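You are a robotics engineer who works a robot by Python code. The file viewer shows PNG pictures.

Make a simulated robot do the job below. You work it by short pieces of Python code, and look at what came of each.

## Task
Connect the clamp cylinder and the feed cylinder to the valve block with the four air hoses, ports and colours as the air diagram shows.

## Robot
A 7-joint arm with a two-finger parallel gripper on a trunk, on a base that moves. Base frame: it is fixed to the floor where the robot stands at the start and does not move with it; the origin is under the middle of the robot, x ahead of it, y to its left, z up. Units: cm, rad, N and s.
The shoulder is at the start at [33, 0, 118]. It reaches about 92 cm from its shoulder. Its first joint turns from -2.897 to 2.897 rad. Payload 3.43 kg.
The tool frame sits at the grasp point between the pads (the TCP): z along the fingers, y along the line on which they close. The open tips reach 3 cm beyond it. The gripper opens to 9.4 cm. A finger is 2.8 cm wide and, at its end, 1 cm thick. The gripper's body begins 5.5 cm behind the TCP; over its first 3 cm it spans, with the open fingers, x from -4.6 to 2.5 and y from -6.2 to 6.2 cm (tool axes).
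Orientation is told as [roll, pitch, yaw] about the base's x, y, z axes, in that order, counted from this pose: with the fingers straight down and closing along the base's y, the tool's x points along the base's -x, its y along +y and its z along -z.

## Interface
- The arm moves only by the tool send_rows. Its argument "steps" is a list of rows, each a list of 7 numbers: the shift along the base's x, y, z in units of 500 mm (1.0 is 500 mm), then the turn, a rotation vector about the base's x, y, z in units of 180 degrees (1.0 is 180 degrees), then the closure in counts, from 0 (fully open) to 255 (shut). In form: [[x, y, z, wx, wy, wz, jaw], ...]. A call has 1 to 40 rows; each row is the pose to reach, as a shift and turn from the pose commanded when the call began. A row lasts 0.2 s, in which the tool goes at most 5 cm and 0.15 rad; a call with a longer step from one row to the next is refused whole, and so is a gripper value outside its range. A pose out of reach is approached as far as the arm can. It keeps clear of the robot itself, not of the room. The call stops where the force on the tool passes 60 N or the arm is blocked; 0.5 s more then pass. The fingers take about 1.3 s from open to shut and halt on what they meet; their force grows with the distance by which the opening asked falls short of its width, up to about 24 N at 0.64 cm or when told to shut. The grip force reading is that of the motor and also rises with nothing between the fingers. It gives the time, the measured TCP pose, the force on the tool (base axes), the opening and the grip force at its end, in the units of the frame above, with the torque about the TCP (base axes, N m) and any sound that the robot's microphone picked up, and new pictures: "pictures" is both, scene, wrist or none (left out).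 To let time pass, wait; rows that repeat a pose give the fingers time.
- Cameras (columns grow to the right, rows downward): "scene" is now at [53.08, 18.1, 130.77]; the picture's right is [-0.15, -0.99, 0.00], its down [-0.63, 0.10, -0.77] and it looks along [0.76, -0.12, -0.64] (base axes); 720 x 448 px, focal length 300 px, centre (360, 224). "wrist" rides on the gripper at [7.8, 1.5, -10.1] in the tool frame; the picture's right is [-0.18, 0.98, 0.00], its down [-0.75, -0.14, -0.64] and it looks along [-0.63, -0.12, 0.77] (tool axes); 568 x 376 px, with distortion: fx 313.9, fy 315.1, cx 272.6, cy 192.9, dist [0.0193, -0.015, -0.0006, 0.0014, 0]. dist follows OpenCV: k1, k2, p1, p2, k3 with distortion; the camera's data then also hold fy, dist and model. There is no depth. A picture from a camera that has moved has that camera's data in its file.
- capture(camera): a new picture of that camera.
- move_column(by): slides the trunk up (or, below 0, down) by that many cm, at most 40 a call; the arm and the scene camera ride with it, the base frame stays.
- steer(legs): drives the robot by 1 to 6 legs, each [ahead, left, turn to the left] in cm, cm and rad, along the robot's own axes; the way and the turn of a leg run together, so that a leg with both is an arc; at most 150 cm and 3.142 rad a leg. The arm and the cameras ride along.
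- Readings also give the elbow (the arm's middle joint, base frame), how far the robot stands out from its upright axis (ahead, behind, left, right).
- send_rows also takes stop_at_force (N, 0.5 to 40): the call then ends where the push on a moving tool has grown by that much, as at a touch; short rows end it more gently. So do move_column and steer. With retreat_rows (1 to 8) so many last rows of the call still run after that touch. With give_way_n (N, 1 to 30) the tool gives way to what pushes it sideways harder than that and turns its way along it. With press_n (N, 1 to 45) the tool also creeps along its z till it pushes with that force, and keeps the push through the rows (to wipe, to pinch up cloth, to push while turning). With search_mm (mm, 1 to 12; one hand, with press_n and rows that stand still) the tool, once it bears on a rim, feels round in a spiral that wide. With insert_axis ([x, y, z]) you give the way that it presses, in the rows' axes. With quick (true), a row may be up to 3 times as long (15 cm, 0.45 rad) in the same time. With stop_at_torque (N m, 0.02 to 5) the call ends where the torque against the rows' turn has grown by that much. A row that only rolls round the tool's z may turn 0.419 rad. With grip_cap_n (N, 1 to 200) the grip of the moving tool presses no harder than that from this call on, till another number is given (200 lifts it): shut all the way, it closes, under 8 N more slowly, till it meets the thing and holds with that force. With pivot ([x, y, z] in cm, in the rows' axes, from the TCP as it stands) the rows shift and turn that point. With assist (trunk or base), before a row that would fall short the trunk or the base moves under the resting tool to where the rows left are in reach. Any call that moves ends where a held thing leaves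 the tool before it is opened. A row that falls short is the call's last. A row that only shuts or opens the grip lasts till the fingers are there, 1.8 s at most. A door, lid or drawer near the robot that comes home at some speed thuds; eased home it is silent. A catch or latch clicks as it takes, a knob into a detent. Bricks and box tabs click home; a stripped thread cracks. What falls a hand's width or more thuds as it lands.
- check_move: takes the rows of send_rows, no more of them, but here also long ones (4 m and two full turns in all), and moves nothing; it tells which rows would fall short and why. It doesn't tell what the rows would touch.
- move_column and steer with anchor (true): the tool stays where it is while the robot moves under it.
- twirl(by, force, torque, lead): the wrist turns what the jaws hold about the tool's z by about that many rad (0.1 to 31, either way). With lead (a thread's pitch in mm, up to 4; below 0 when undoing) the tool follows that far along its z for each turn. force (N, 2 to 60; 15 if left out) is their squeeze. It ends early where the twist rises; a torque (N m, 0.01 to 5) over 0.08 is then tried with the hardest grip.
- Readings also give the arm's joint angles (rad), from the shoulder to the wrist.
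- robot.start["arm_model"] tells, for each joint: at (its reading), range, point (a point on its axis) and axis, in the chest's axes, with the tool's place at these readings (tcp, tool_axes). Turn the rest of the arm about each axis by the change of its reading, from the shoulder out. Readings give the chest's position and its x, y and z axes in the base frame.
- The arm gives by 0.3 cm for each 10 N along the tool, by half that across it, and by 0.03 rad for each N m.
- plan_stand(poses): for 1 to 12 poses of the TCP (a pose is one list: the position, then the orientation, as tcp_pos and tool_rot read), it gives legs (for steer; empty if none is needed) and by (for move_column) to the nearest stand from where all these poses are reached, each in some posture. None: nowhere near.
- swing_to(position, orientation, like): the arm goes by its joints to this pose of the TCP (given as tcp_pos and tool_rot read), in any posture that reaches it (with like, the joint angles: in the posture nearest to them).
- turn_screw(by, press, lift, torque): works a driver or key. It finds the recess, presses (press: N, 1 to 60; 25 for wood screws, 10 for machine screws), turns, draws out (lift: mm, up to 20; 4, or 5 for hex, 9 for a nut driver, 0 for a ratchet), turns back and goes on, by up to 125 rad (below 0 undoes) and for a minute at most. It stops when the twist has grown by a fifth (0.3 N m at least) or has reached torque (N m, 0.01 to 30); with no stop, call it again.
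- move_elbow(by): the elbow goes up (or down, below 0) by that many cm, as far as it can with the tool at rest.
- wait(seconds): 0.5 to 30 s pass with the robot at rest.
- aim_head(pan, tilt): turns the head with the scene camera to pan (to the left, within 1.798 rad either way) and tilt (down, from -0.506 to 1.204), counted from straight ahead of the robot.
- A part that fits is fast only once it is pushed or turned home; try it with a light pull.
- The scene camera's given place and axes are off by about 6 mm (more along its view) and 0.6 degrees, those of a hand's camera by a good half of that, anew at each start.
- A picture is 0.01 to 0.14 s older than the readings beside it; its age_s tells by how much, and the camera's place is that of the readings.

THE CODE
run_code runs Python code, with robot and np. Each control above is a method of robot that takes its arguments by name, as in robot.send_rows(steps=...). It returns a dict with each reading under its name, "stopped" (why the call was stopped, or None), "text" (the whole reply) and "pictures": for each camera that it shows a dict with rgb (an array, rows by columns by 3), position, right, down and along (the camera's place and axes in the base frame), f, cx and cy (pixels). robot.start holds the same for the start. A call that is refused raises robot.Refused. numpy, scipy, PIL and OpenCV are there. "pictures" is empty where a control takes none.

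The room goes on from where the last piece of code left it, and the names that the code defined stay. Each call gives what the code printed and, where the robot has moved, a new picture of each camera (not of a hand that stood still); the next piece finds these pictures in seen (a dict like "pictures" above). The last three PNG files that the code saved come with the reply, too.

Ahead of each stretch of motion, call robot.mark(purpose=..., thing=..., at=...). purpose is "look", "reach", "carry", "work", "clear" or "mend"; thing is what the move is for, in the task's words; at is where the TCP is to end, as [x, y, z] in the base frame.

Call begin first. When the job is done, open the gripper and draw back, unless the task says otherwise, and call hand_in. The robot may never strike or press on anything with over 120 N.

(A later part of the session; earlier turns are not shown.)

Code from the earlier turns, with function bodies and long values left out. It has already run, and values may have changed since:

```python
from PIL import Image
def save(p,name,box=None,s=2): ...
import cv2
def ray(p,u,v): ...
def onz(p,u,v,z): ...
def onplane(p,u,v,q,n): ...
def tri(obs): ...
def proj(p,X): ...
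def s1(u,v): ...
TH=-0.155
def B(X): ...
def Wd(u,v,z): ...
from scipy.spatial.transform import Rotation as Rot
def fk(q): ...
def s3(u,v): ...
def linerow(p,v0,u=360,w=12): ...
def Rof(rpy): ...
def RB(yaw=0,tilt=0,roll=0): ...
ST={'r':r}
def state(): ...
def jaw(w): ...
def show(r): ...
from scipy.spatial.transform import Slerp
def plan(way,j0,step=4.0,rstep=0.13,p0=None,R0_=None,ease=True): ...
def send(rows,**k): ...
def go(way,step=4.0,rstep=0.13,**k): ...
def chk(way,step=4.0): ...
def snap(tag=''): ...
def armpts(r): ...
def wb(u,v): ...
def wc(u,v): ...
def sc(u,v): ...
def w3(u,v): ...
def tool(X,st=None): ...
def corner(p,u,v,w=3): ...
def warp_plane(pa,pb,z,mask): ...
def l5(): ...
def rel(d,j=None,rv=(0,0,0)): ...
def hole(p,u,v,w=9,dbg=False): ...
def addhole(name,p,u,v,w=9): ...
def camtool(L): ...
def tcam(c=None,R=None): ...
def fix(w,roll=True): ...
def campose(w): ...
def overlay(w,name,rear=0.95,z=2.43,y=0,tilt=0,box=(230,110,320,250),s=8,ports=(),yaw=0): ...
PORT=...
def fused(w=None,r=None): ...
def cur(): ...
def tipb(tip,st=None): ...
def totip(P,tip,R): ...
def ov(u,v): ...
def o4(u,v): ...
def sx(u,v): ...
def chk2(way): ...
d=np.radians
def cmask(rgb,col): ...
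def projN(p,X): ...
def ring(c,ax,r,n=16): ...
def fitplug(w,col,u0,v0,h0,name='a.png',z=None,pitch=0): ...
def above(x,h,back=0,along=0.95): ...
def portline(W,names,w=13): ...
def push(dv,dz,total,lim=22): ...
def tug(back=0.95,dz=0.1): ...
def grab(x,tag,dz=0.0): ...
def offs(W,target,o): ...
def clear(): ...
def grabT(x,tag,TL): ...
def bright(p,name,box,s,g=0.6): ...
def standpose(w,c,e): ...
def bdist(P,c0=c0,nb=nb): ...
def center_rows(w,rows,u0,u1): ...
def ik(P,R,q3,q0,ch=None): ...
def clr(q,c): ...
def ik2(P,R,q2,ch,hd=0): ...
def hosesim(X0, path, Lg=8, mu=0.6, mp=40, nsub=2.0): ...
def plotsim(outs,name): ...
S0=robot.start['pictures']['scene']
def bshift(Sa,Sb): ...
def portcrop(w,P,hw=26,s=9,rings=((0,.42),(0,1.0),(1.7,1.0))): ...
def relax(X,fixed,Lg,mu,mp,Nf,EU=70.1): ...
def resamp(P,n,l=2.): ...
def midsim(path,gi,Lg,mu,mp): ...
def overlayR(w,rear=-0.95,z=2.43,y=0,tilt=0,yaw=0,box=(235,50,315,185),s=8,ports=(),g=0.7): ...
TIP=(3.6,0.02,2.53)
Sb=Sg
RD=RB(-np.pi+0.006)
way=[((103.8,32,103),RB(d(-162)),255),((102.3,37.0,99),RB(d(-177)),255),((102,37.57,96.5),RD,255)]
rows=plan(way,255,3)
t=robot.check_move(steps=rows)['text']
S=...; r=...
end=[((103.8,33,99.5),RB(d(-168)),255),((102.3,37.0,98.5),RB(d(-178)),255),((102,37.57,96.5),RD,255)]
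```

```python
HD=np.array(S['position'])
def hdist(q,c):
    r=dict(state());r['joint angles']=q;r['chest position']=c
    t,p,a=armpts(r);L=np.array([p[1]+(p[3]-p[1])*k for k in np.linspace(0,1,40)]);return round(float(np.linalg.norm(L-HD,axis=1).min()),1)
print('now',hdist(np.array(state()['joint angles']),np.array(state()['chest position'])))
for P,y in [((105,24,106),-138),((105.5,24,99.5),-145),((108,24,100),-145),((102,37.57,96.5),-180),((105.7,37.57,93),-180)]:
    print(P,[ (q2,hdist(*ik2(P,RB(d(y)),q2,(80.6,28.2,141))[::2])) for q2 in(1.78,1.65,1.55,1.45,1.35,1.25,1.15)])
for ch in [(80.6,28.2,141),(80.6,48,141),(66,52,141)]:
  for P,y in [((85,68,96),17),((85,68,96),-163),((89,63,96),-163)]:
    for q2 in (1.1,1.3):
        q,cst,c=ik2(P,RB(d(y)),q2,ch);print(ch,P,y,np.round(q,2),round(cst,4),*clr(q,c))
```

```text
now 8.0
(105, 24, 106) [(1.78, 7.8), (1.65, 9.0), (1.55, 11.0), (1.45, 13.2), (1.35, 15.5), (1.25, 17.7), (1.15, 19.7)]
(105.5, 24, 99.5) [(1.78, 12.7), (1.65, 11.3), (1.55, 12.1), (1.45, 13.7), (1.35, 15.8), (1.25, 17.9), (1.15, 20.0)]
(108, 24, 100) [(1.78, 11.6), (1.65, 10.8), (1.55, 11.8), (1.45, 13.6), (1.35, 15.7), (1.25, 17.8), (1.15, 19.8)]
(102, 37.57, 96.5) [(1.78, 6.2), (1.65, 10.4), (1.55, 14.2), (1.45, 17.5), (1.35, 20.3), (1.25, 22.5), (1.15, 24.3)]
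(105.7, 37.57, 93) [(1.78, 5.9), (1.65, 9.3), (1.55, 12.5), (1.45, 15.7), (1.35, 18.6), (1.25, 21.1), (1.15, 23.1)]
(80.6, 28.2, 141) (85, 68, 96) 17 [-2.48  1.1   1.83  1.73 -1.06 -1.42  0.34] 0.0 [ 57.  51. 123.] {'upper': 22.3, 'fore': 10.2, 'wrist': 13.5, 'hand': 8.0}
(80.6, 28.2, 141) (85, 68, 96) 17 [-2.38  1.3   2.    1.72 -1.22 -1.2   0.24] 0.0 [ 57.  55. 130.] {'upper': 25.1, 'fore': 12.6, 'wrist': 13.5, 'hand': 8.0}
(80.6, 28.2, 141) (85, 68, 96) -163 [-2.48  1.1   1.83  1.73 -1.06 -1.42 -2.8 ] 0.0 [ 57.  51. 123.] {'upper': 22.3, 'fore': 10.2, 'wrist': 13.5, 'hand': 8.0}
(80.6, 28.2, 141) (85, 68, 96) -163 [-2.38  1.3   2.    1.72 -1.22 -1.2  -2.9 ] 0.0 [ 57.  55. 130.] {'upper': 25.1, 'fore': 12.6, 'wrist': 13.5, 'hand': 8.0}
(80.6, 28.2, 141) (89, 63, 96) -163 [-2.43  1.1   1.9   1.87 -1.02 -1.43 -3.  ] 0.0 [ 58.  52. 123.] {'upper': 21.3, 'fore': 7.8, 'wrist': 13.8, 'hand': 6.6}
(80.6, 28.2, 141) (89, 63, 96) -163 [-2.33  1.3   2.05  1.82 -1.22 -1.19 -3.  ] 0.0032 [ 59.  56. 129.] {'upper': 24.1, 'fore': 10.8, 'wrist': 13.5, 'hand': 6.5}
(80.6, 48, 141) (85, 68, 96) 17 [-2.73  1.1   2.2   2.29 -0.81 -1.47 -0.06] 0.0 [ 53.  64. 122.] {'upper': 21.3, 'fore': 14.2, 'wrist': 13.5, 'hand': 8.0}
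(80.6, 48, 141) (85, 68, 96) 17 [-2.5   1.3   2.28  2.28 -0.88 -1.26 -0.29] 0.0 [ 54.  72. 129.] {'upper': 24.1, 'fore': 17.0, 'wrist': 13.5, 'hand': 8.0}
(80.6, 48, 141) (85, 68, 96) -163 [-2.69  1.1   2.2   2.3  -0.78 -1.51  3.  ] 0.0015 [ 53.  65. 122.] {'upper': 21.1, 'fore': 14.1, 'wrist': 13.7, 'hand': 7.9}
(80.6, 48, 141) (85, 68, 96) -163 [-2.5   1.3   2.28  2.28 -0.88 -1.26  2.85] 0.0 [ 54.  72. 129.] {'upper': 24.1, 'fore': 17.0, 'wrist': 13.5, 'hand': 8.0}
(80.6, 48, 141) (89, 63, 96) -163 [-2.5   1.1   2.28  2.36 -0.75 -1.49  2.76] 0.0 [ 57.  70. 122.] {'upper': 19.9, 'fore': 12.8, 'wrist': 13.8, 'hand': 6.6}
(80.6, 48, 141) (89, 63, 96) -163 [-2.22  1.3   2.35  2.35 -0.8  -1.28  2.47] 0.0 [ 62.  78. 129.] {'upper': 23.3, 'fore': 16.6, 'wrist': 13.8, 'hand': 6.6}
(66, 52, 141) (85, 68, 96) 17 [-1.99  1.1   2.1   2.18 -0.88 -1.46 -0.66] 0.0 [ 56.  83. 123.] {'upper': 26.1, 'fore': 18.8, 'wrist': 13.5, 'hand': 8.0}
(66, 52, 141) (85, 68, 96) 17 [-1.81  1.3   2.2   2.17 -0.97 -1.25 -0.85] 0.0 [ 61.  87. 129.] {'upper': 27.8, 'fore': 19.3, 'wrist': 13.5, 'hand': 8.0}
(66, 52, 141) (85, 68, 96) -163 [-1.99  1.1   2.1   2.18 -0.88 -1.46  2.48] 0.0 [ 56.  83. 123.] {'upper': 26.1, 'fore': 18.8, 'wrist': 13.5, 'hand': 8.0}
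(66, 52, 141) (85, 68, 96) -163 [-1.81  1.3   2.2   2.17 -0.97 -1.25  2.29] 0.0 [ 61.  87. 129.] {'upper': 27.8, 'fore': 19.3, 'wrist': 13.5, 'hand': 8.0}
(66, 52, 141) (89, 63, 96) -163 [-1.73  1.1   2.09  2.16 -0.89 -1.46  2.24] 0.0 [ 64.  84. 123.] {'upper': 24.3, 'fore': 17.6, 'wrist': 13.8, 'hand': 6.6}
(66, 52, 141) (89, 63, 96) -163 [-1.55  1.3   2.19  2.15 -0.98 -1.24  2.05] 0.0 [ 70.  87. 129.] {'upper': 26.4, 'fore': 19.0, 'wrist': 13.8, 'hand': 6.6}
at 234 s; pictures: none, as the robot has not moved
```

```python
r=go([((105.3,24.5,99.5),RB(d(-148)),255)],step=2.5)
r=robot.move_elbow(by=-(B(r['elbow'])[2]-130));ST['r']=r;show(r);print(clear())
rows=plan(end,255,3);t=robot.check_move(steps=rows)['text'];print(t)
if 'every row is in reach' in t:
    r=go(end,step=2.6);print(clear());W,S=snap('D far');save(W,'b.png',s=2)
    Image.fromarray(overlayR(W,z=TIP[2],ports=[PORT['D'],PORT['C'],PORT['B']],box=(100,0,330,190),s=6)).save('a.png')
```

```text
stop: None | tcp(b) [105.2   24.41  99.68] rot [0.003, 0.001, -2.583] F(b) [-0.49 -0.08  0.7 ] T [-0.01 -0.02 -0.01] w 1.37 gf 23.9
   q [-0.656, 1.663, 2.365, 2.238, -1.084, -0.906, 0.864] elbow [111.85  48.5  141.7 ] chest [ 80.56  28.19 141.15] t 235.6
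   > joints allow a turn about the tool's z of: [2.269, -4.887]
stop: None | tcp(b) [105.09  24.4   99.65] rot [0.002, 0.002, -2.585] F(b) [-1.2  -0.09 -0.9 ] T [0.03 0.01 0.03] w 1.37 gf 23.7
   q [-0.97, 1.346, 2.129, 2.246, -1.026, -1.302, 1.164] elbow [103.52  55.94 131.03] chest [ 80.54  28.34 140.94] t 236.9
{'upper': 25.5, 'fore': 24.7, 'wrist': 19.1, 'hand': 12.0}
every row is in reach
stop: None | tcp(b) [101.97  37.82  96.47] rot [-0.002, 0.005, 3.147] F(b) [-0.4  -0.06 -0.1 ] T [0.01 0.02 0.01] w 1.37 gf 24.5
   q [-1.557, 1.295, 2.211, 2.218, -0.932, -1.269, 2.276] elbow [ 84.34  63.51 128.67] chest [ 80.52  28.36 140.94] t 239.7
   > joints allow a turn about the tool's z of: [0.698, -6.283]
{'upper': 18.8, 'fore': 18.4, 'wrist': 18.2, 'hand': 11.0}
at 240 s; pictures: scene, wrist, b.png, a.png
```

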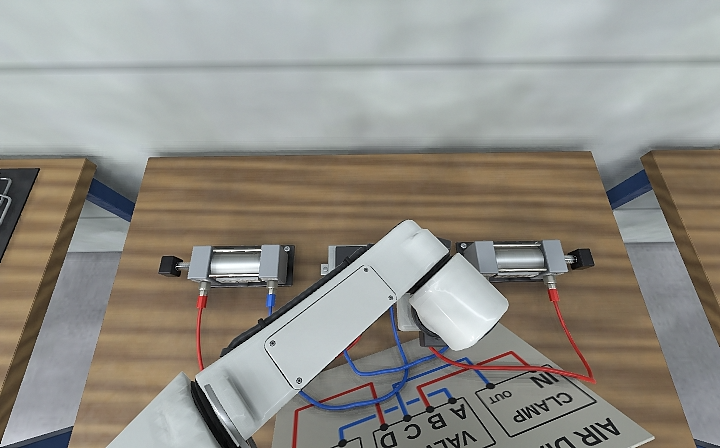

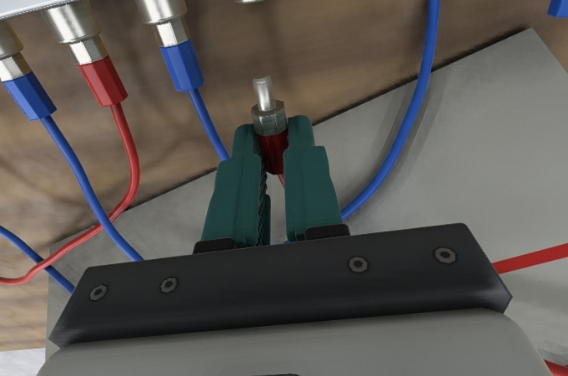

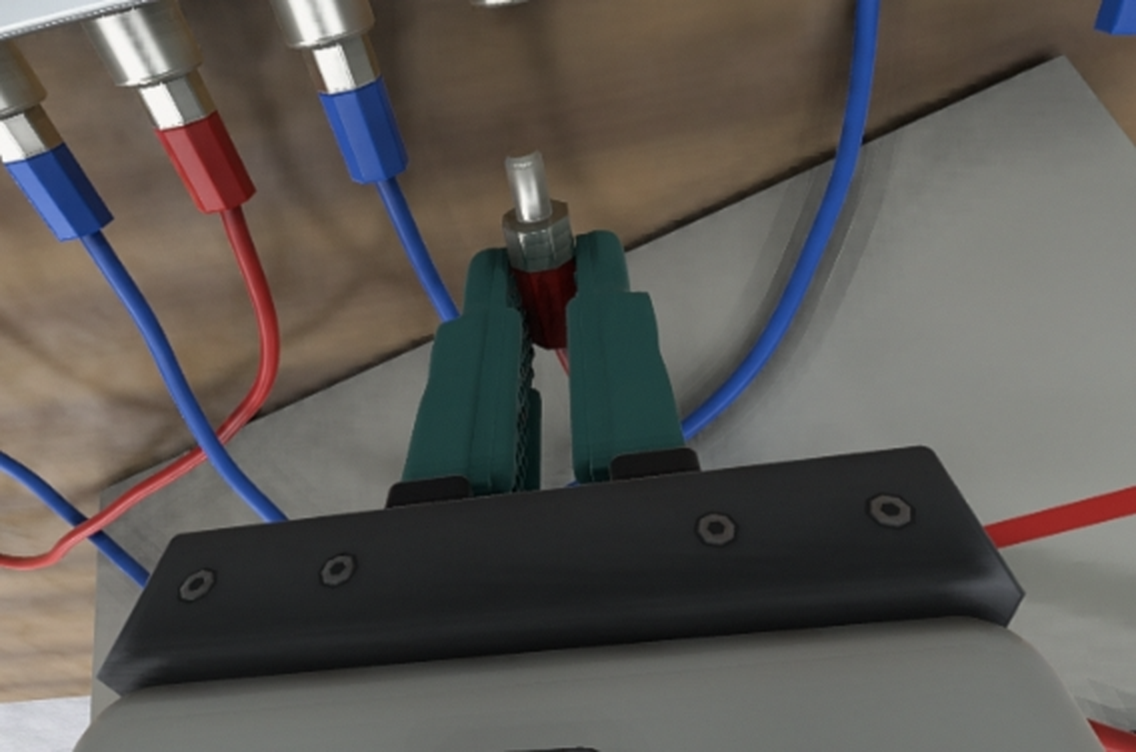

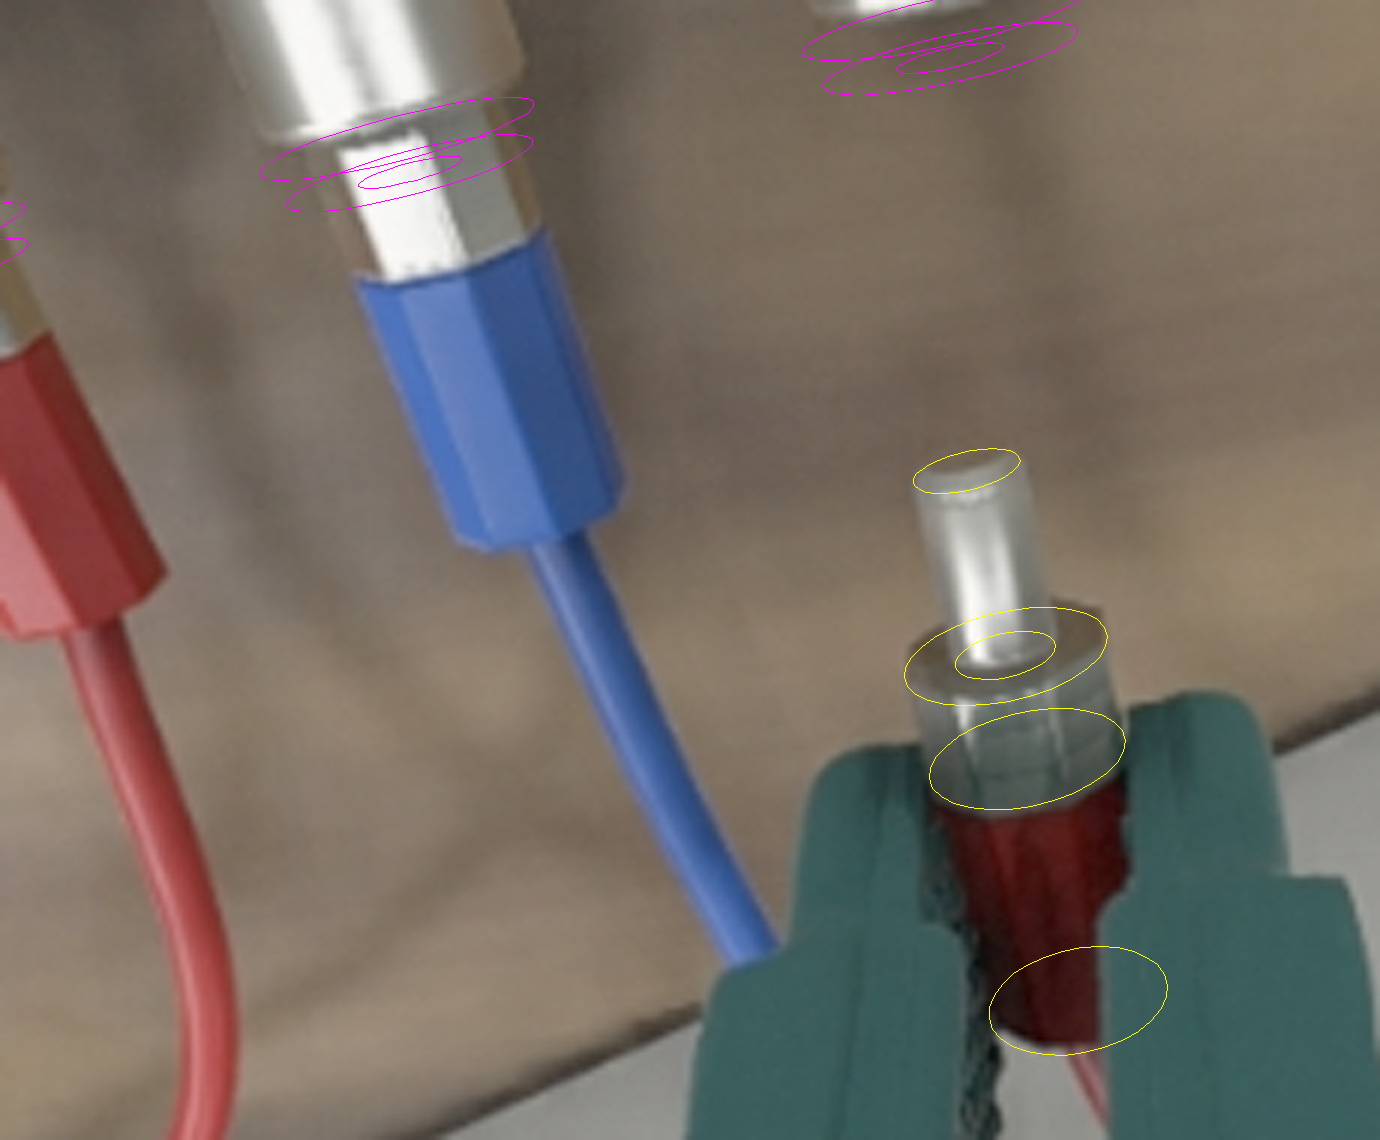

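```python
P=np.array(PORT['D'])+[0.2,0.08,0]
r=go([(totip(P+[-1.3,0,0.8],TIP,RD),RD,255),(totip(P+[-0.6,0,0],TIP,RD),RD,255)],step=1.2,stop_at_force=4);print(clear())
W,S=snap('D align')
PD=[tuple(np.array(PORT[k])+[0.2,0.08,0]) for k in 'DCB']
Image.fromarray(overlayR(W,z=TIP[2],ports=PD,box=(110,15,320,165),s=7,g=0.85)).save('a.png');print('tip fused',tipb(TIP),'cam',tipb(TIP,campose(W)))
```

```text
stop: None | tcp(b) [103.56  37.48  93.04] rot [-0.001, -0.005, 3.149] F(b) [ 0.41 -0.04 -0.9 ] T [ 0.    0.05 -0.02] w 1.37 gf 23.8
   q [-1.515, 1.234, 2.231, 2.105, -0.913, -1.239, 2.307] elbow [ 85.68  62.21 126.31] chest [ 80.54  28.2  140.8 ] t 241.7
   > joints allow a turn about the tool's z of: [0.873, -6.283]
{'upper': 17.2, 'fore': 17.2, 'wrist': 17.8, 'hand': 10.5}
tip fused [107.22  37.52  90.47] cam [107.29  37.55  90.45]
at 242 s; pictures: scene, wrist, a.png
```

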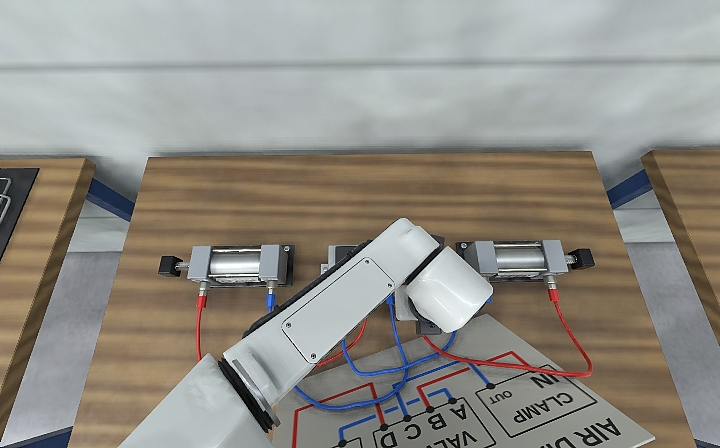

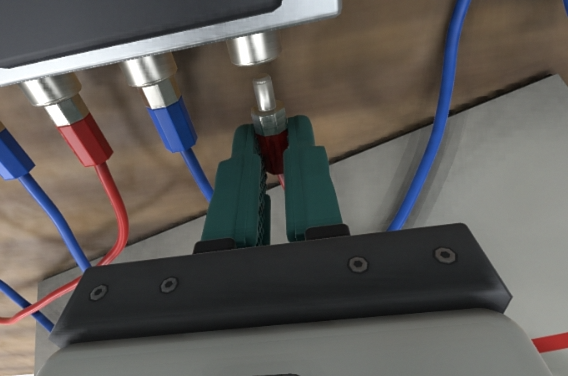

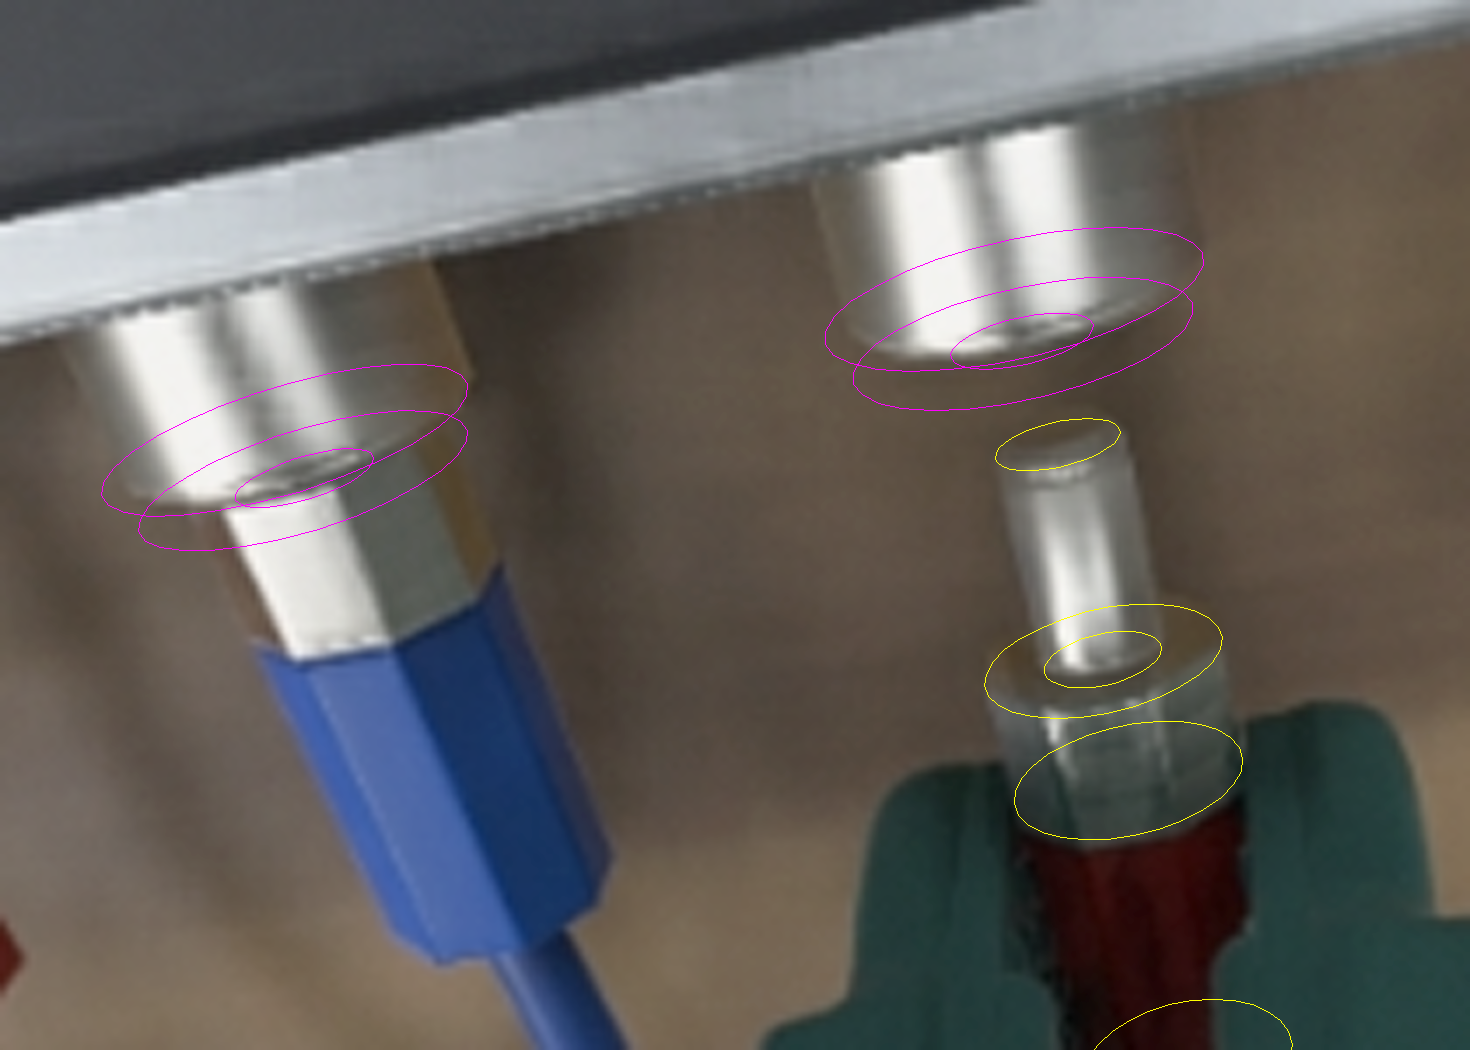

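```python
robot.mark(purpose='work',thing='red air hose into valve port D',at=list(Wd(105.95,37.65,93.05)))
r=push(0.11,0.04,2.9)
W,S=snap('D push');Image.fromarray(overlayR(W,z=TIP[2],ports=PD,box=(110,35,320,185),s=7,g=0.85)).save('a.png');print('tip',tipb(TIP))
```

```text
stop: None | tcp(b) [105.79  37.6   92.99] rot [0.002, -0.021, 3.149] F(b) [-18.75  -1.11   1.4 ] T [-0.05  0.3  -0.03] w 1.37 gf 24.4
   q [-1.459, 1.229, 2.187, 2.04, -0.974, -1.246, 2.335] elbow [ 87.71  62.08 126.35] chest [ 80.59  28.25 140.94] t 243.9
   > joints allow a turn about the tool's z of: [0.873, -6.283]
   > heard: snap
tip [109.34  37.55  90.42]
at 244 s; pictures: scene, wrist, a.png
```

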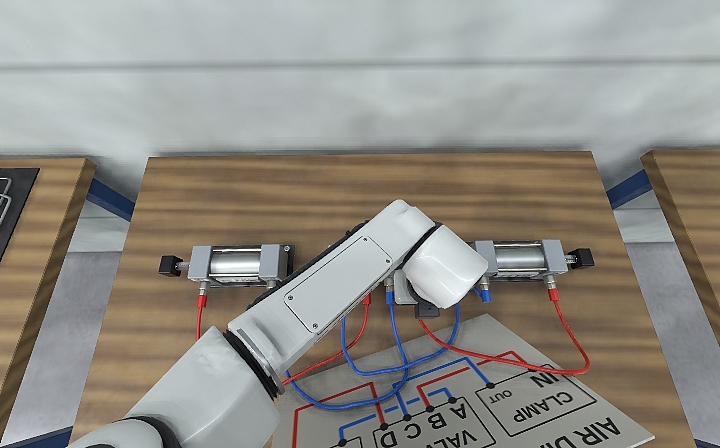

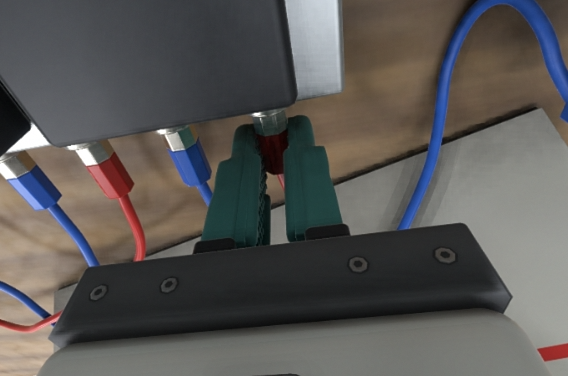

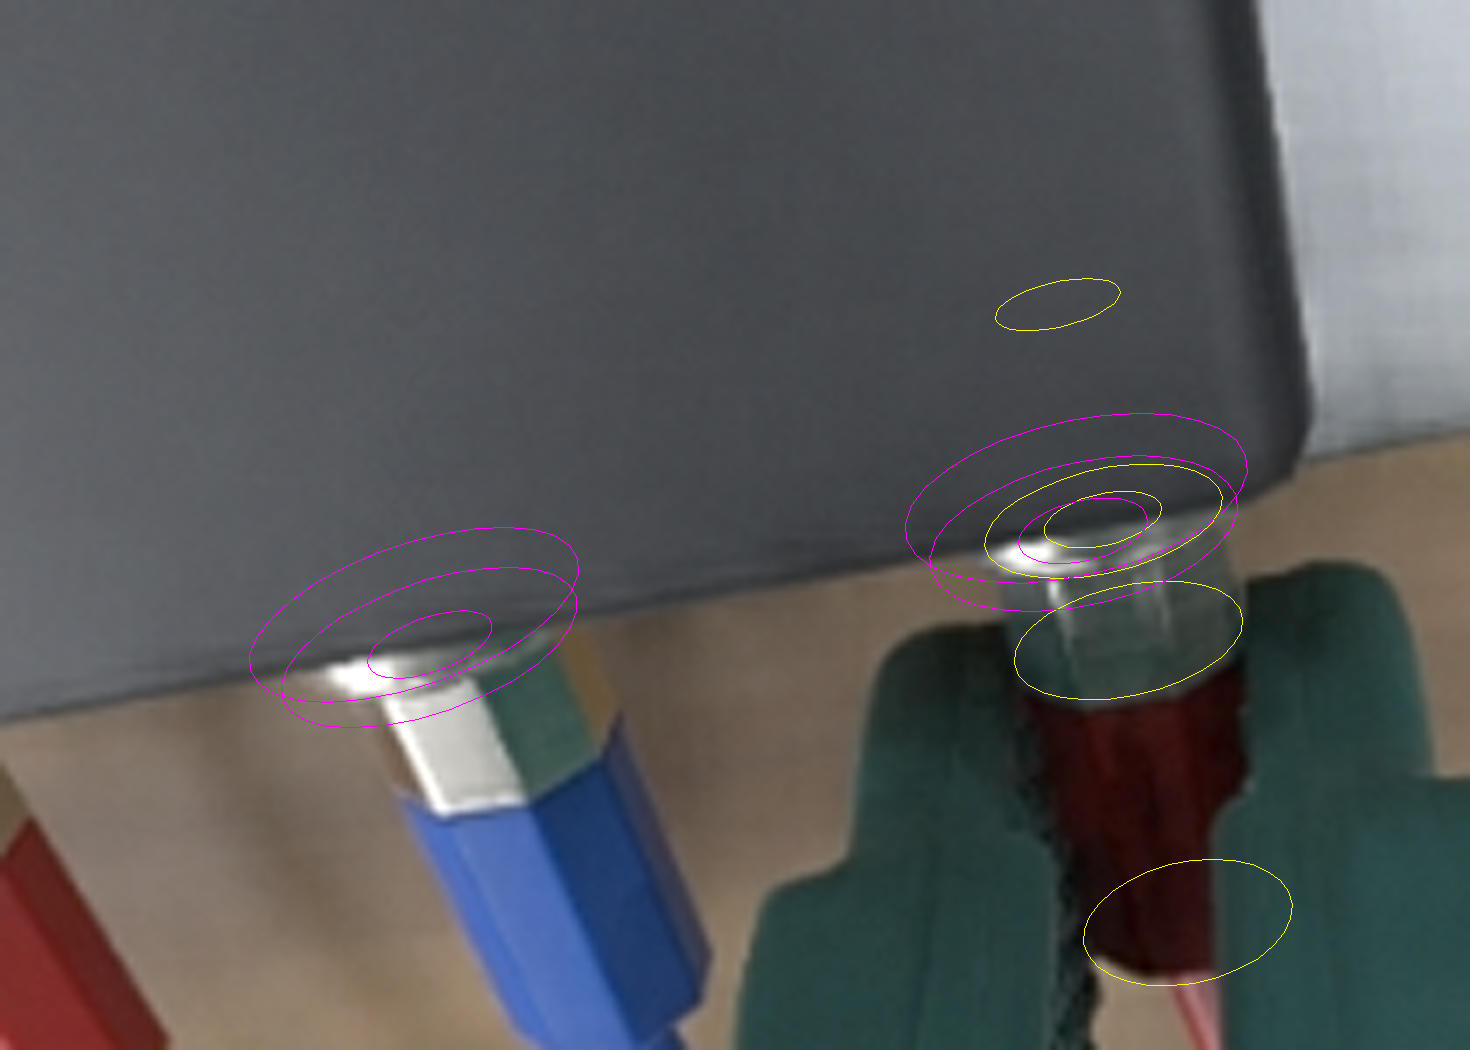

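```python
f,mv=tug(1.05,0.0);print(f,mv)
if f>1.5 and mv<0.25:
    robot.mark(purpose='clear',thing='red air hose at valve port D',at=list(Wd(104.5,39,102)))
    send([rel((0.2,0,0)),rel((0.2,0,0),jaw(2.8))])
    r=go([((105.5,37.6,97.5),RD,jaw(2.8)),((104,39.5,103),RB(d(-172)),jaw(3.6))],step=3);print(clear());W,S=snap('D clear');save(W,'a.png',s=2)
```

```text
stop: None | tcp(b) [105.68  37.5   92.9 ] rot [0.002, 0.002, 3.146] F(b) [ 8.07 -1.78 -3.  ] T [-0.03 -0.1  -0.06] w 1.37 gf 24.2
   q [-1.475, 1.232, 2.196, 2.059, -0.944, -1.229, 2.325] elbow [ 87.22  62.09 126.54] chest [ 80.85  28.19 140.93] t 244.8
   > joints allow a turn about the tool's z of: [0.873, -6.283]
tip before/after pull [109.34  37.55  90.42] [109.38  37.57  90.45]
8.070829084835077 -0.03401527863165654
stop: None | tcp(b) [105.57  37.8   92.9 ] rot [0.002, 0.002, 3.146] F(b) [-0.6 -0.7 -0.7] T [0.03 0.   0.01] w 2.73 gf 0.0
   q [-1.482, 1.227, 2.194, 2.058, -0.942, -1.234, 2.334] elbow [ 86.49  62.11 126.6 ] chest [ 80.72  28.22 140.87] t 245.7
   > joints allow a turn about the tool's z of: [0.873, -6.283]
stop: None | tcp(b) [104.08  39.31 103.07] rot [-0.003, 0.001, 3.278] F(b) [-0.5  -0.69  0.1 ] T [0. 0. 0.] w 3.6 gf 0.1
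   q [-1.576, 1.368, 2.033, 2.269, -1.107, -1.365, 2.204] elbow [ 83.87  64.57 131.98] chest [ 80.7   28.15 141.02] t 247.2
   > joints allow a turn about the tool's z of: [0.524, -5.76]
{'upper': 21.7, 'fore': 21.6, 'wrist': 23.9, 'hand': 16.7}
at 247 s; pictures: scene, wrist, a.png
```

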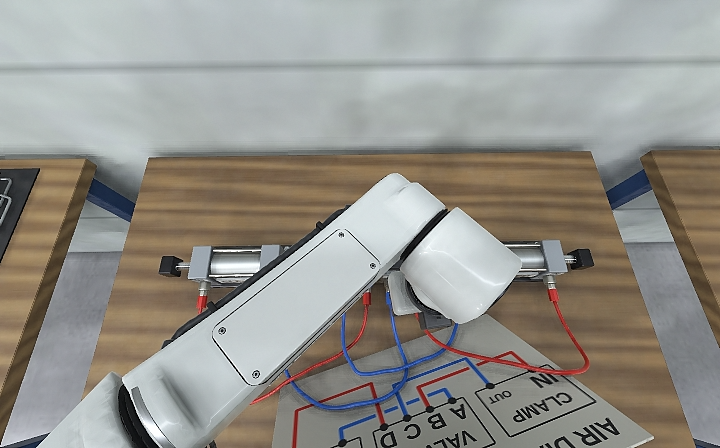

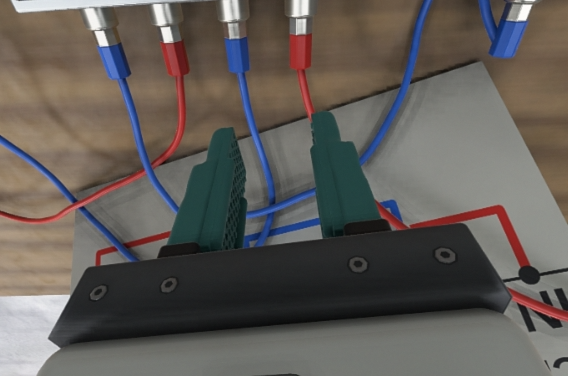

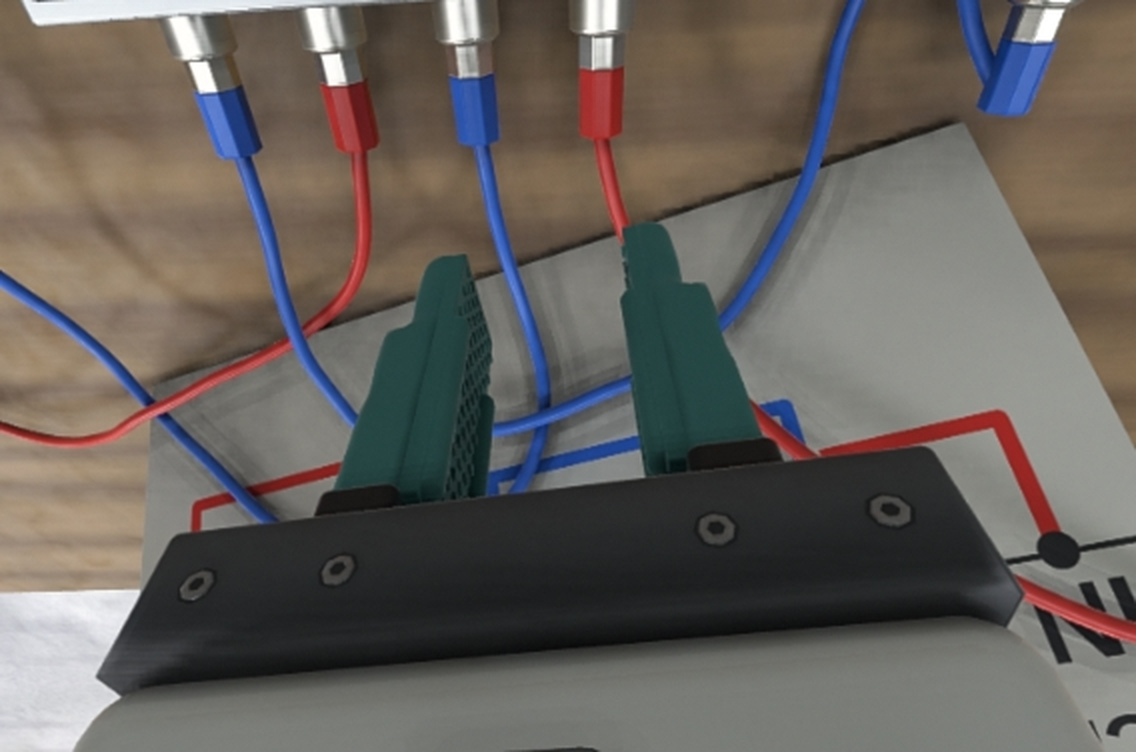

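```python
a,dd,n=standpose(W,(480.5,61.5),(76,193.5));print('left corner seen',B(onz(fix(W),76,193.5,86.1)))
print('scene now',B(onz(S,486.3,314,86.1)),B(onz(S,280.3,383,86.1)),B(onz(S,654.3,437.5,112.5)))
print('start pic',[B(onz(S0,p[0]/2,p[1]/2,z)).round(1).tolist() for p,z in[((802,447),86.3),((412,493),86.3),((861,574),86.3),((371,655),86.3),((897,286),112.5),((222,343),112.5)]])
def frame(ang,beta):
    n=np.array([np.cos(ang),np.sin(ang),0]);e=np.array([-np.sin(ang),np.cos(ang),0]);dn=n*np.sin(d(30))-np.array([0,0,np.cos(d(30))]);N=n*np.cos(d(30))+np.array([0,0,np.sin(d(30))])
    z=np.cos(beta)*dn-np.sin(beta)*e;return n,e,dn,N,z
def Rgrip(ang,beta,sg):
    n,e,dn,N,z=frame(ang,beta);y=sg*N;x=np.cross(y,z);return np.stack([Wd(*x),Wd(*y),Wd(*z)],1)
ang=d(16.8);LF=np.array([91.0,63.0,86.1])
for beta in(35,50,65):
  for sg in(1,-1):
    n,e,dn,N,z=frame(ang,d(beta));G=LF-dn*21-N*0.25;R=Rgrip(ang,d(beta),sg)
    for q2 in(1.1,1.35):
        q,cst,c=ik2(G,R,q2,(80.6,28.2,141));print(beta,sg,'G',G.round(1),'x',B(R[:,0]),np.round(q,2),round(cst,4),*clr(q,c))
```

```text
corner [103.16  22.06  86.1 ] angle 17.4 foot mid [96.82 42.29 86.1 ] base centre [87.75 39.45 86.1 ] left corner [90.47 62.52 86.1 ]
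left corner seen [90.41 62.74 86.1 ]
scene now [102.61  21.74  86.1 ] [90.35 62.76 86.1 ] [ 88.03  16.77 112.5 ]
start pic [[103.3, 16.5, 86.3], [95.7, 58.8, 86.3], [84.9, 13.0, 86.3], [76.6, 54.6, 86.3], [89.5, 13.6, 112.5], [81.5, 56.1, 112.5]]
35 1 G [ 80.7  59.9 104.2] x [ 0.04  0.87 -0.5 ] [-2.83  1.1   1.88  1.68 -1.84 -1.48  2.58] 0.0 [ 51.  42. 123.] {'upper': 25.8, 'fore': 15.8, 'wrist': 14.0, 'hand': 3.7}
35 1 G [ 80.7  59.9 104.2] x [ 0.04  0.87 -0.5 ] [-2.73  1.35  2.12  1.71 -2.1  -1.21  2.7 ] 0.0 [ 49.  46. 131.] {'upper': 28.2, 'fore': 16.3, 'wrist': 14.0, 'hand': 3.7}
35 -1 G [ 80.7  59.9 104.2] x [-0.04 -0.87  0.5 ] [-2.83  1.1   1.88  1.68 -1.84 -1.48 -0.56] 0.0 [ 51.  42. 123.] {'upper': 25.8, 'fore': 15.8, 'wrist': 14.0, 'hand': 3.7}
35 -1 G [ 80.7  59.9 104.2] x [-0.04 -0.87  0.5 ] [-2.73  1.35  2.12  1.71 -2.1  -1.21 -0.44] 0.0 [ 49.  46. 131.] {'upper': 28.2, 'fore': 16.3, 'wrist': 14.0, 'hand': 3.7}
50 1 G [ 80.7  59.9 104.2] x [ 0.18  0.73 -0.66] [-2.69  1.1   1.9   1.49 -2.   -1.66  2.68] 0.0 [ 53.  46. 123.] {'upper': 24.8, 'fore': 16.1, 'wrist': 16.3, 'hand': 4.9}
50 1 G [ 80.7  59.9 104.2] x [ 0.18  0.73 -0.66] [-2.59  1.35  2.19  1.53 -2.3  -1.4   2.84] 0.0 [ 52.  50. 131.] {'upper': 27.7, 'fore': 17.2, 'wrist': 16.3, 'hand': 4.9}
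50 -1 G [ 80.7  59.9 104.2] x [-0.18 -0.73  0.66] [-2.69  1.1   1.9   1.49 -2.   -1.66 -0.46] 0.0 [ 53.  46. 123.] {'upper': 24.8, 'fore': 16.1, 'wrist': 16.3, 'hand': 4.9}
50 -1 G [ 80.7  59.9 104.2] x [-0.18 -0.73  0.66] [-2.59  1.35  2.19  1.53 -2.3  -1.4  -0.3 ] 0.0 [ 52.  50. 131.] {'upper': 27.7, 'fore': 17.2, 'wrist': 16.3, 'hand': 4.9}
65 1 G [ 80.7  59.9 104.2] x [ 0.31  0.54 -0.78] [-2.55  1.1   1.96  1.3  -2.15 -1.83  2.79] 0.0 [ 56.  49. 123.] {'upper': 23.2, 'fore': 15.5, 'wrist': 18.8, 'hand': 5.7}
65 1 G [ 80.7  59.9 104.2] x [ 0.31  0.54 -0.78] [-2.43  1.35  2.3   1.34 -2.48 -1.61  2.99] 0.0 [ 56.  54. 130.] {'upper': 26.5, 'fore': 17.0, 'wrist': 18.8, 'hand': 5.7}
65 -1 G [ 80.7  59.9 104.2] x [-0.31 -0.54  0.78] [-2.55  1.1   1.96  1.3  -2.15 -1.83 -0.35] 0.0 [ 56.  49. 123.] {'upper': 23.2, 'fore': 15.5, 'wrist': 18.8, 'hand': 5.7}
65 -1 G [ 80.7  59.9 104.2] x [-0.31 -0.54  0.78] [-2.43  1.35  2.3   1.34 -2.48 -1.61 -0.16] 0.0 [ 56.  54. 130.] {'upper': 26.5, 'fore': 17.0, 'wrist': 18.8, 'hand': 5.7}
at 247 s; pictures: none, as the robot has not moved
```

```python
ang=d(17.1);LF=np.array([90.5,62.75,86.1]);beta=d(58)
n,e,dn,N,z=frame(ang,beta)
CORN=[Wd(*(LF-dn*30.5)),Wd(*(LF-dn*30.5-e*42.5)),Wd(*(LF-e*42.5)),Wd(*LF)];print([B(c).round(1) for c in CORN])
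G=LF-dn*20-N*0.25;Rg=Rgrip(ang,beta,1)
def handclear(P,R):
    pts=[(x,y,z_) for x in(-4.6,-1,2.5) for y in(-6.2,-3,0,3,6.2) for z_ in(-5.5,-8.5)]+[(x,y,z_) for x in(-1.4,1.4) for y in(-3.5,3.5) for z_ in(3,0,-3)]+[(8.2+a,1.5+b,-10.6+c) for a in(-2,2) for b in(-2,2) for c in(-2,2)]+[(5*np.cos(k),5*np.sin(k),z_) for k in np.arange(0,6.2,.8) for z_ in(-12,-16,-20,-24)]
    X=Wd(*P)+np.array(pts)@R.T
    Gd=np.array([CORN[0]*(1-i)*(1-j)+CORN[1]*i*(1-j)+CORN[2]*i*j+CORN[3]*(1-i)*j for i in np.linspace(0,1,60) for j in np.linspace(0,1,45)])
    return round(float(np.linalg.norm(X[:,None]-Gd[None],axis=2).min()),1)
Rm=Slerp([0,1],Rot.from_matrix([RB(d(-115)),Rg]))
wayS=[((101,52,106),RB(d(-140)),jaw(4)),((94,65,108),Rm(0.3).as_matrix(),jaw(4.4)),((83,70,108),Rm(0.8).as_matrix(),jaw(4.4)),(tuple(G-9*z),Rg,jaw(4.4))]
for P,R,j in wayS+[(tuple(G),Rg,0)]: print(np.round(P,1),handclear(P,R))
chk(wayS,step=3.5)
R2=Rgrip(d(10.5),beta,1);n2,e2,dn2,N2,z2=frame(d(10.5),beta);G2=np.array([96.3,58.7,86.1])-dn2*20-N2*0.25;print(G,G2)
chk(wayS+[(tuple(G),Rg,jaw(4.4)),(tuple(G2),R2,jaw(4.4))],step=4.5)
```

```text
[array([ 75.9,  58.3, 112.5]), array([ 88.4,  17.6, 112.5]), array([103. ,  22.1,  86.1]), array([90.5, 62.8, 86.1])]
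[101  52 106] 12.1
[ 94  65 108] 9.8
[ 83  70 108] 7.1
[ 76.2  66.3 107.4] 5.4
[ 80.7  59.7 103.3] 2.3
17 rows: every row is in reach
[ 80.74  59.75 103.3 ] [ 86.25  56.84 103.3 ]
21 rows: every row is in reach
at 247 s; pictures: scene, wrist
```

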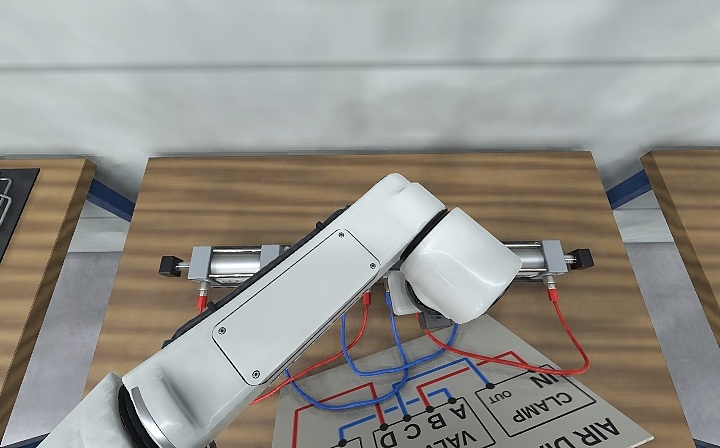

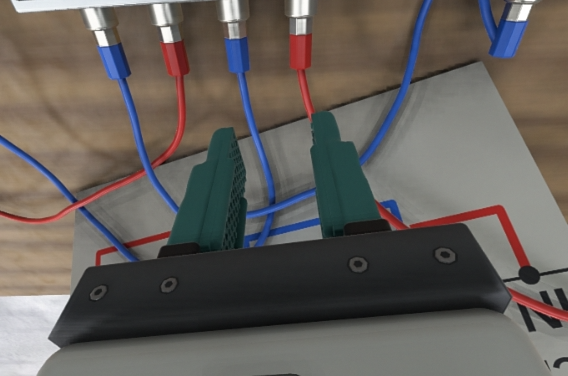

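```python
robot.mark(purpose='mend',thing='air diagram stand, grip its edge to slide it back',at=list(Wd(*G)))
r=go(wayS,step=3.5);print(clear());W,S=snap('stand pre')
im=cv2.resize(W['rgb'],None,fx=2,fy=2,interpolation=cv2.INTER_CUBIC);cam=fix(W)
for k in np.arange(0,31,2):
    p=proj(cam,Wd(*(LF-dn*k)));cv2.circle(im,(int(p[0]*2),int(p[1]*2)),3,(255,0,255),-1)
Image.fromarray(im).save('a.png')
```

```text
stop: None | tcp(b) [ 76.06  66.49 107.34] rot [0.833, -0.824, -1.951] F(b) [ 0.62 -0.1   0.2 ] T [-0.01 -0.    0.04] w 4.36 gf 0.1
   q [-2.503, 1.216, 1.904, 1.138, -2.199, -1.869, 2.887] elbow [ 55.34  51.76 127.22] chest [ 80.67  28.15 141.01] t 251.0
   > joints allow a turn about the tool's z of: [0.175, -6.109]
{'upper': 24.9, 'fore': 20.7, 'wrist': 25.5, 'hand': 12.9}
at 251 s; pictures: scene, wrist, a.png
```

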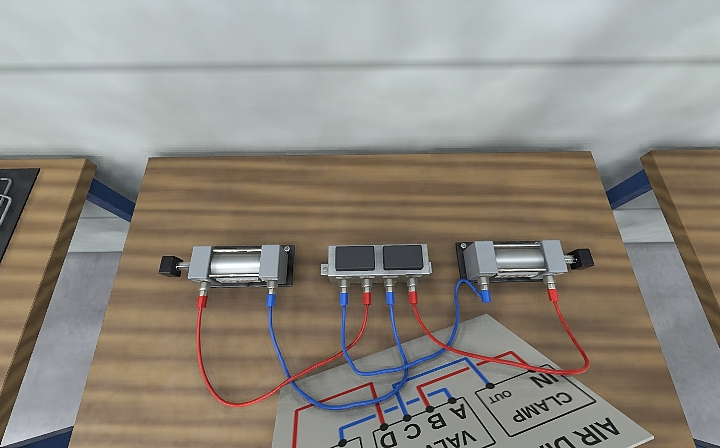

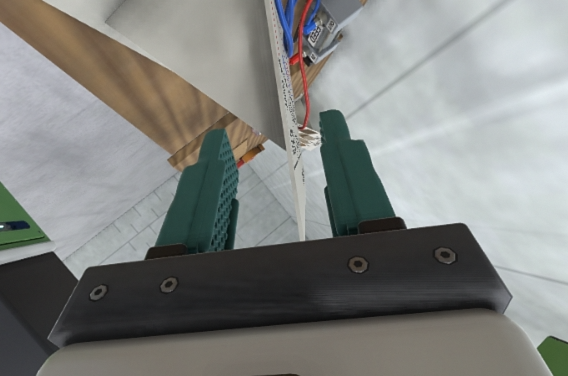

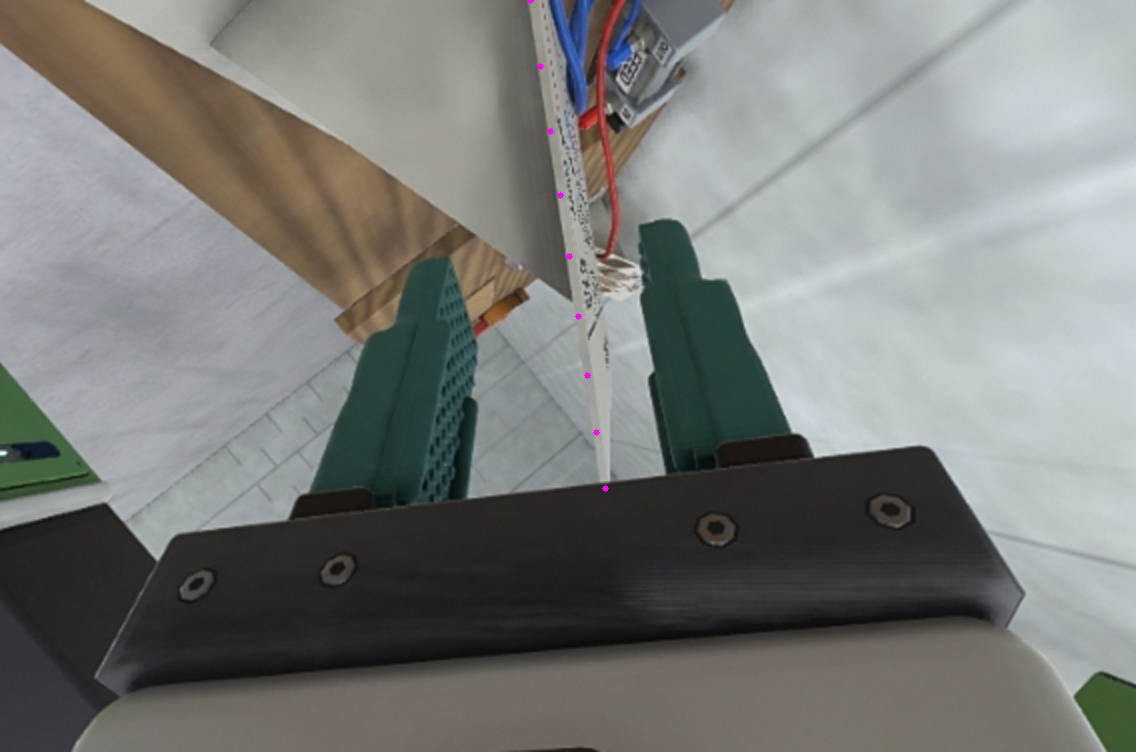

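```python
G=LF-dn*20+N*0.1+e*0.2
r=go([(tuple(G),Rg,jaw(3.2))],step=2.0);print(clear())
Sb=robot.capture(camera='scene')['pictures']['scene']
r=send([rel((0,0,0),255)],grip_cap_n=14);W,S=snap('stand grip');print(bshift(Sb,S));save(W,'a.png',s=2)
```

```text
stop: None | tcp(b) [ 80.99  59.91 103.7 ] rot [0.82, -0.829, -1.944] F(b) [-0.16 -0.94  0.8 ] T [ 0.05  0.01 -0.01] w 3.17 gf 0.0
   q [-2.597, 1.141, 1.986, 1.388, -2.133, -1.7, 2.759] elbow [ 53.89  48.51 124.01] chest [ 80.69  28.31 140.87] t 252.7
   > joints allow a turn about the tool's z of: [0.349, -6.109]
{'upper': 24.2, 'fore': 15.7, 'wrist': 17.6, 'hand': 5.4}
stop: None | tcp(b) [ 80.92  59.86 103.61] rot [0.818, -0.829, -1.944] F(b) [0.35 0.36 1.1 ] T [ 0.02 -0.01  0.02] w 0.75 gf 18.5
   q [-2.599, 1.141, 1.986, 1.389, -2.131, -1.7, 2.758] elbow [ 53.89  48.51 124.01] chest [ 80.69  28.3  140.86] t 254.0
   > mean force: [0.06, -0.09, -0.16]
   > joints allow a turn about the tool's z of: [0.349, -6.109]
[-0.59 -0.18]
at 254 s; pictures: scene, wrist, a.png
```

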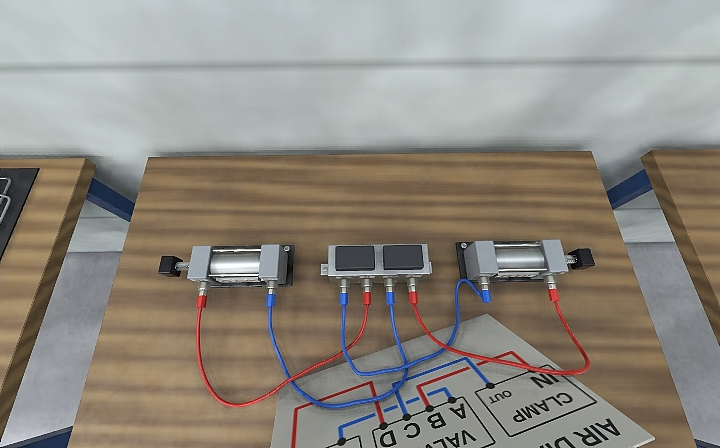

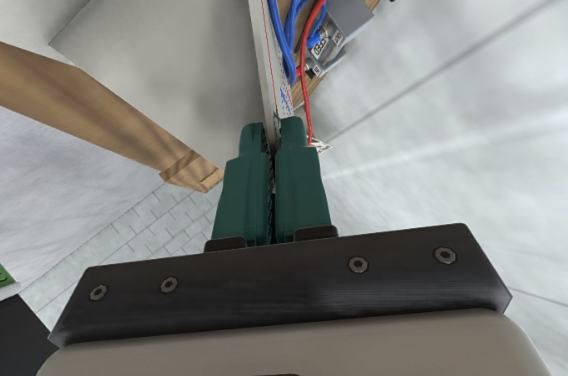

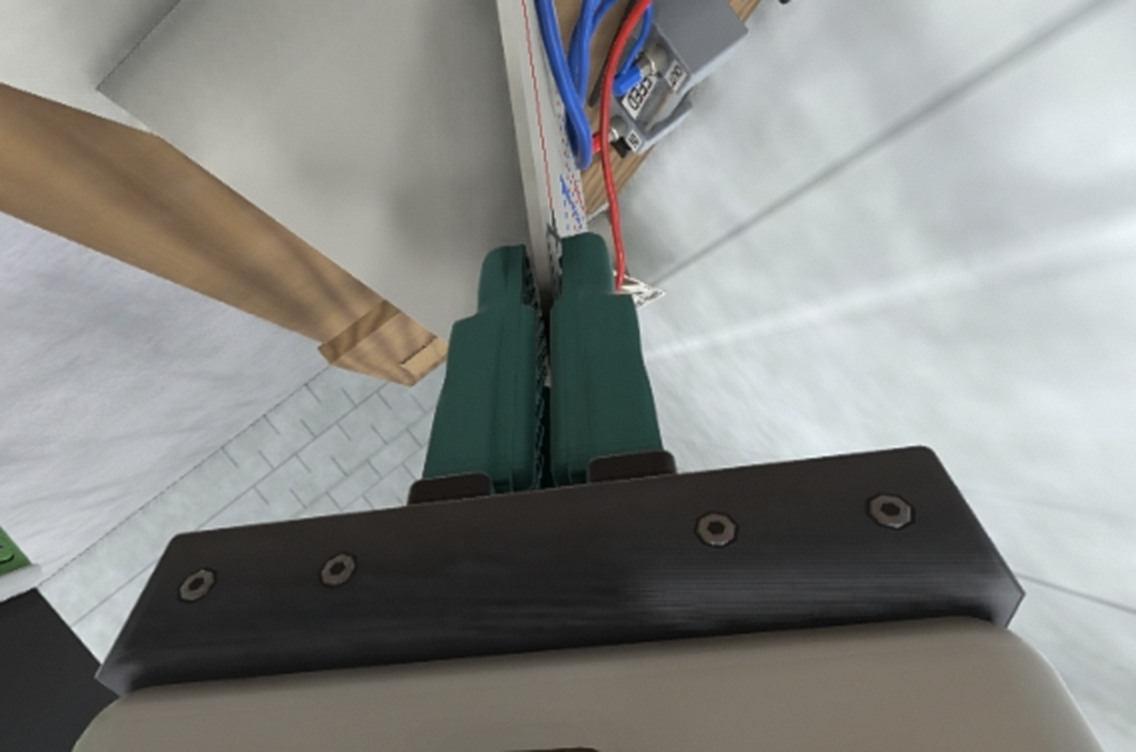

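```python
da=d(10.5)-ang;Rz=Rot.from_rotvec([0,0,da]).as_matrix();g0=B(cur()[0]);g1=np.array([96.1,58.7,86.1])+Rz@(g0-LF);dg=g1-g0;dg[2]=0;print(dg)
robot.mark(purpose='mend',thing='air diagram stand, slide back to its first place',at=list(Wd(*g1)))
rows=[rel(dg*k,255,(0,0,da*k)) for k in np.linspace(0,1,13)[1:]]
print(robot.check_move(steps=rows)['text']);r=send(rows,stop_at_force=10);W,S=snap('stand slid');save(S,'a.png',(130,220,680,448),2.6)
```

```text
[ 5.34 -2.94  0.  ]
every row is in reach
stop: None | tcp(b) [ 86.21  57.07 103.66] rot [0.829, -0.829, -2.06] F(b) [-2.74  0.69  6.5 ] T [-0.08 -0.   -0.02] w 0.69 gf 19.0
   q [-2.52, 1.108, 1.998, 1.48, -2.101, -1.66, 2.697] elbow [ 56.08  49.96 122.92] chest [ 80.61  28.27 141.1 ] t 256.8
   > joints allow a turn about the tool's z of: [0.349, -6.109]
at 257 s; pictures: scene, wrist, a.png
```

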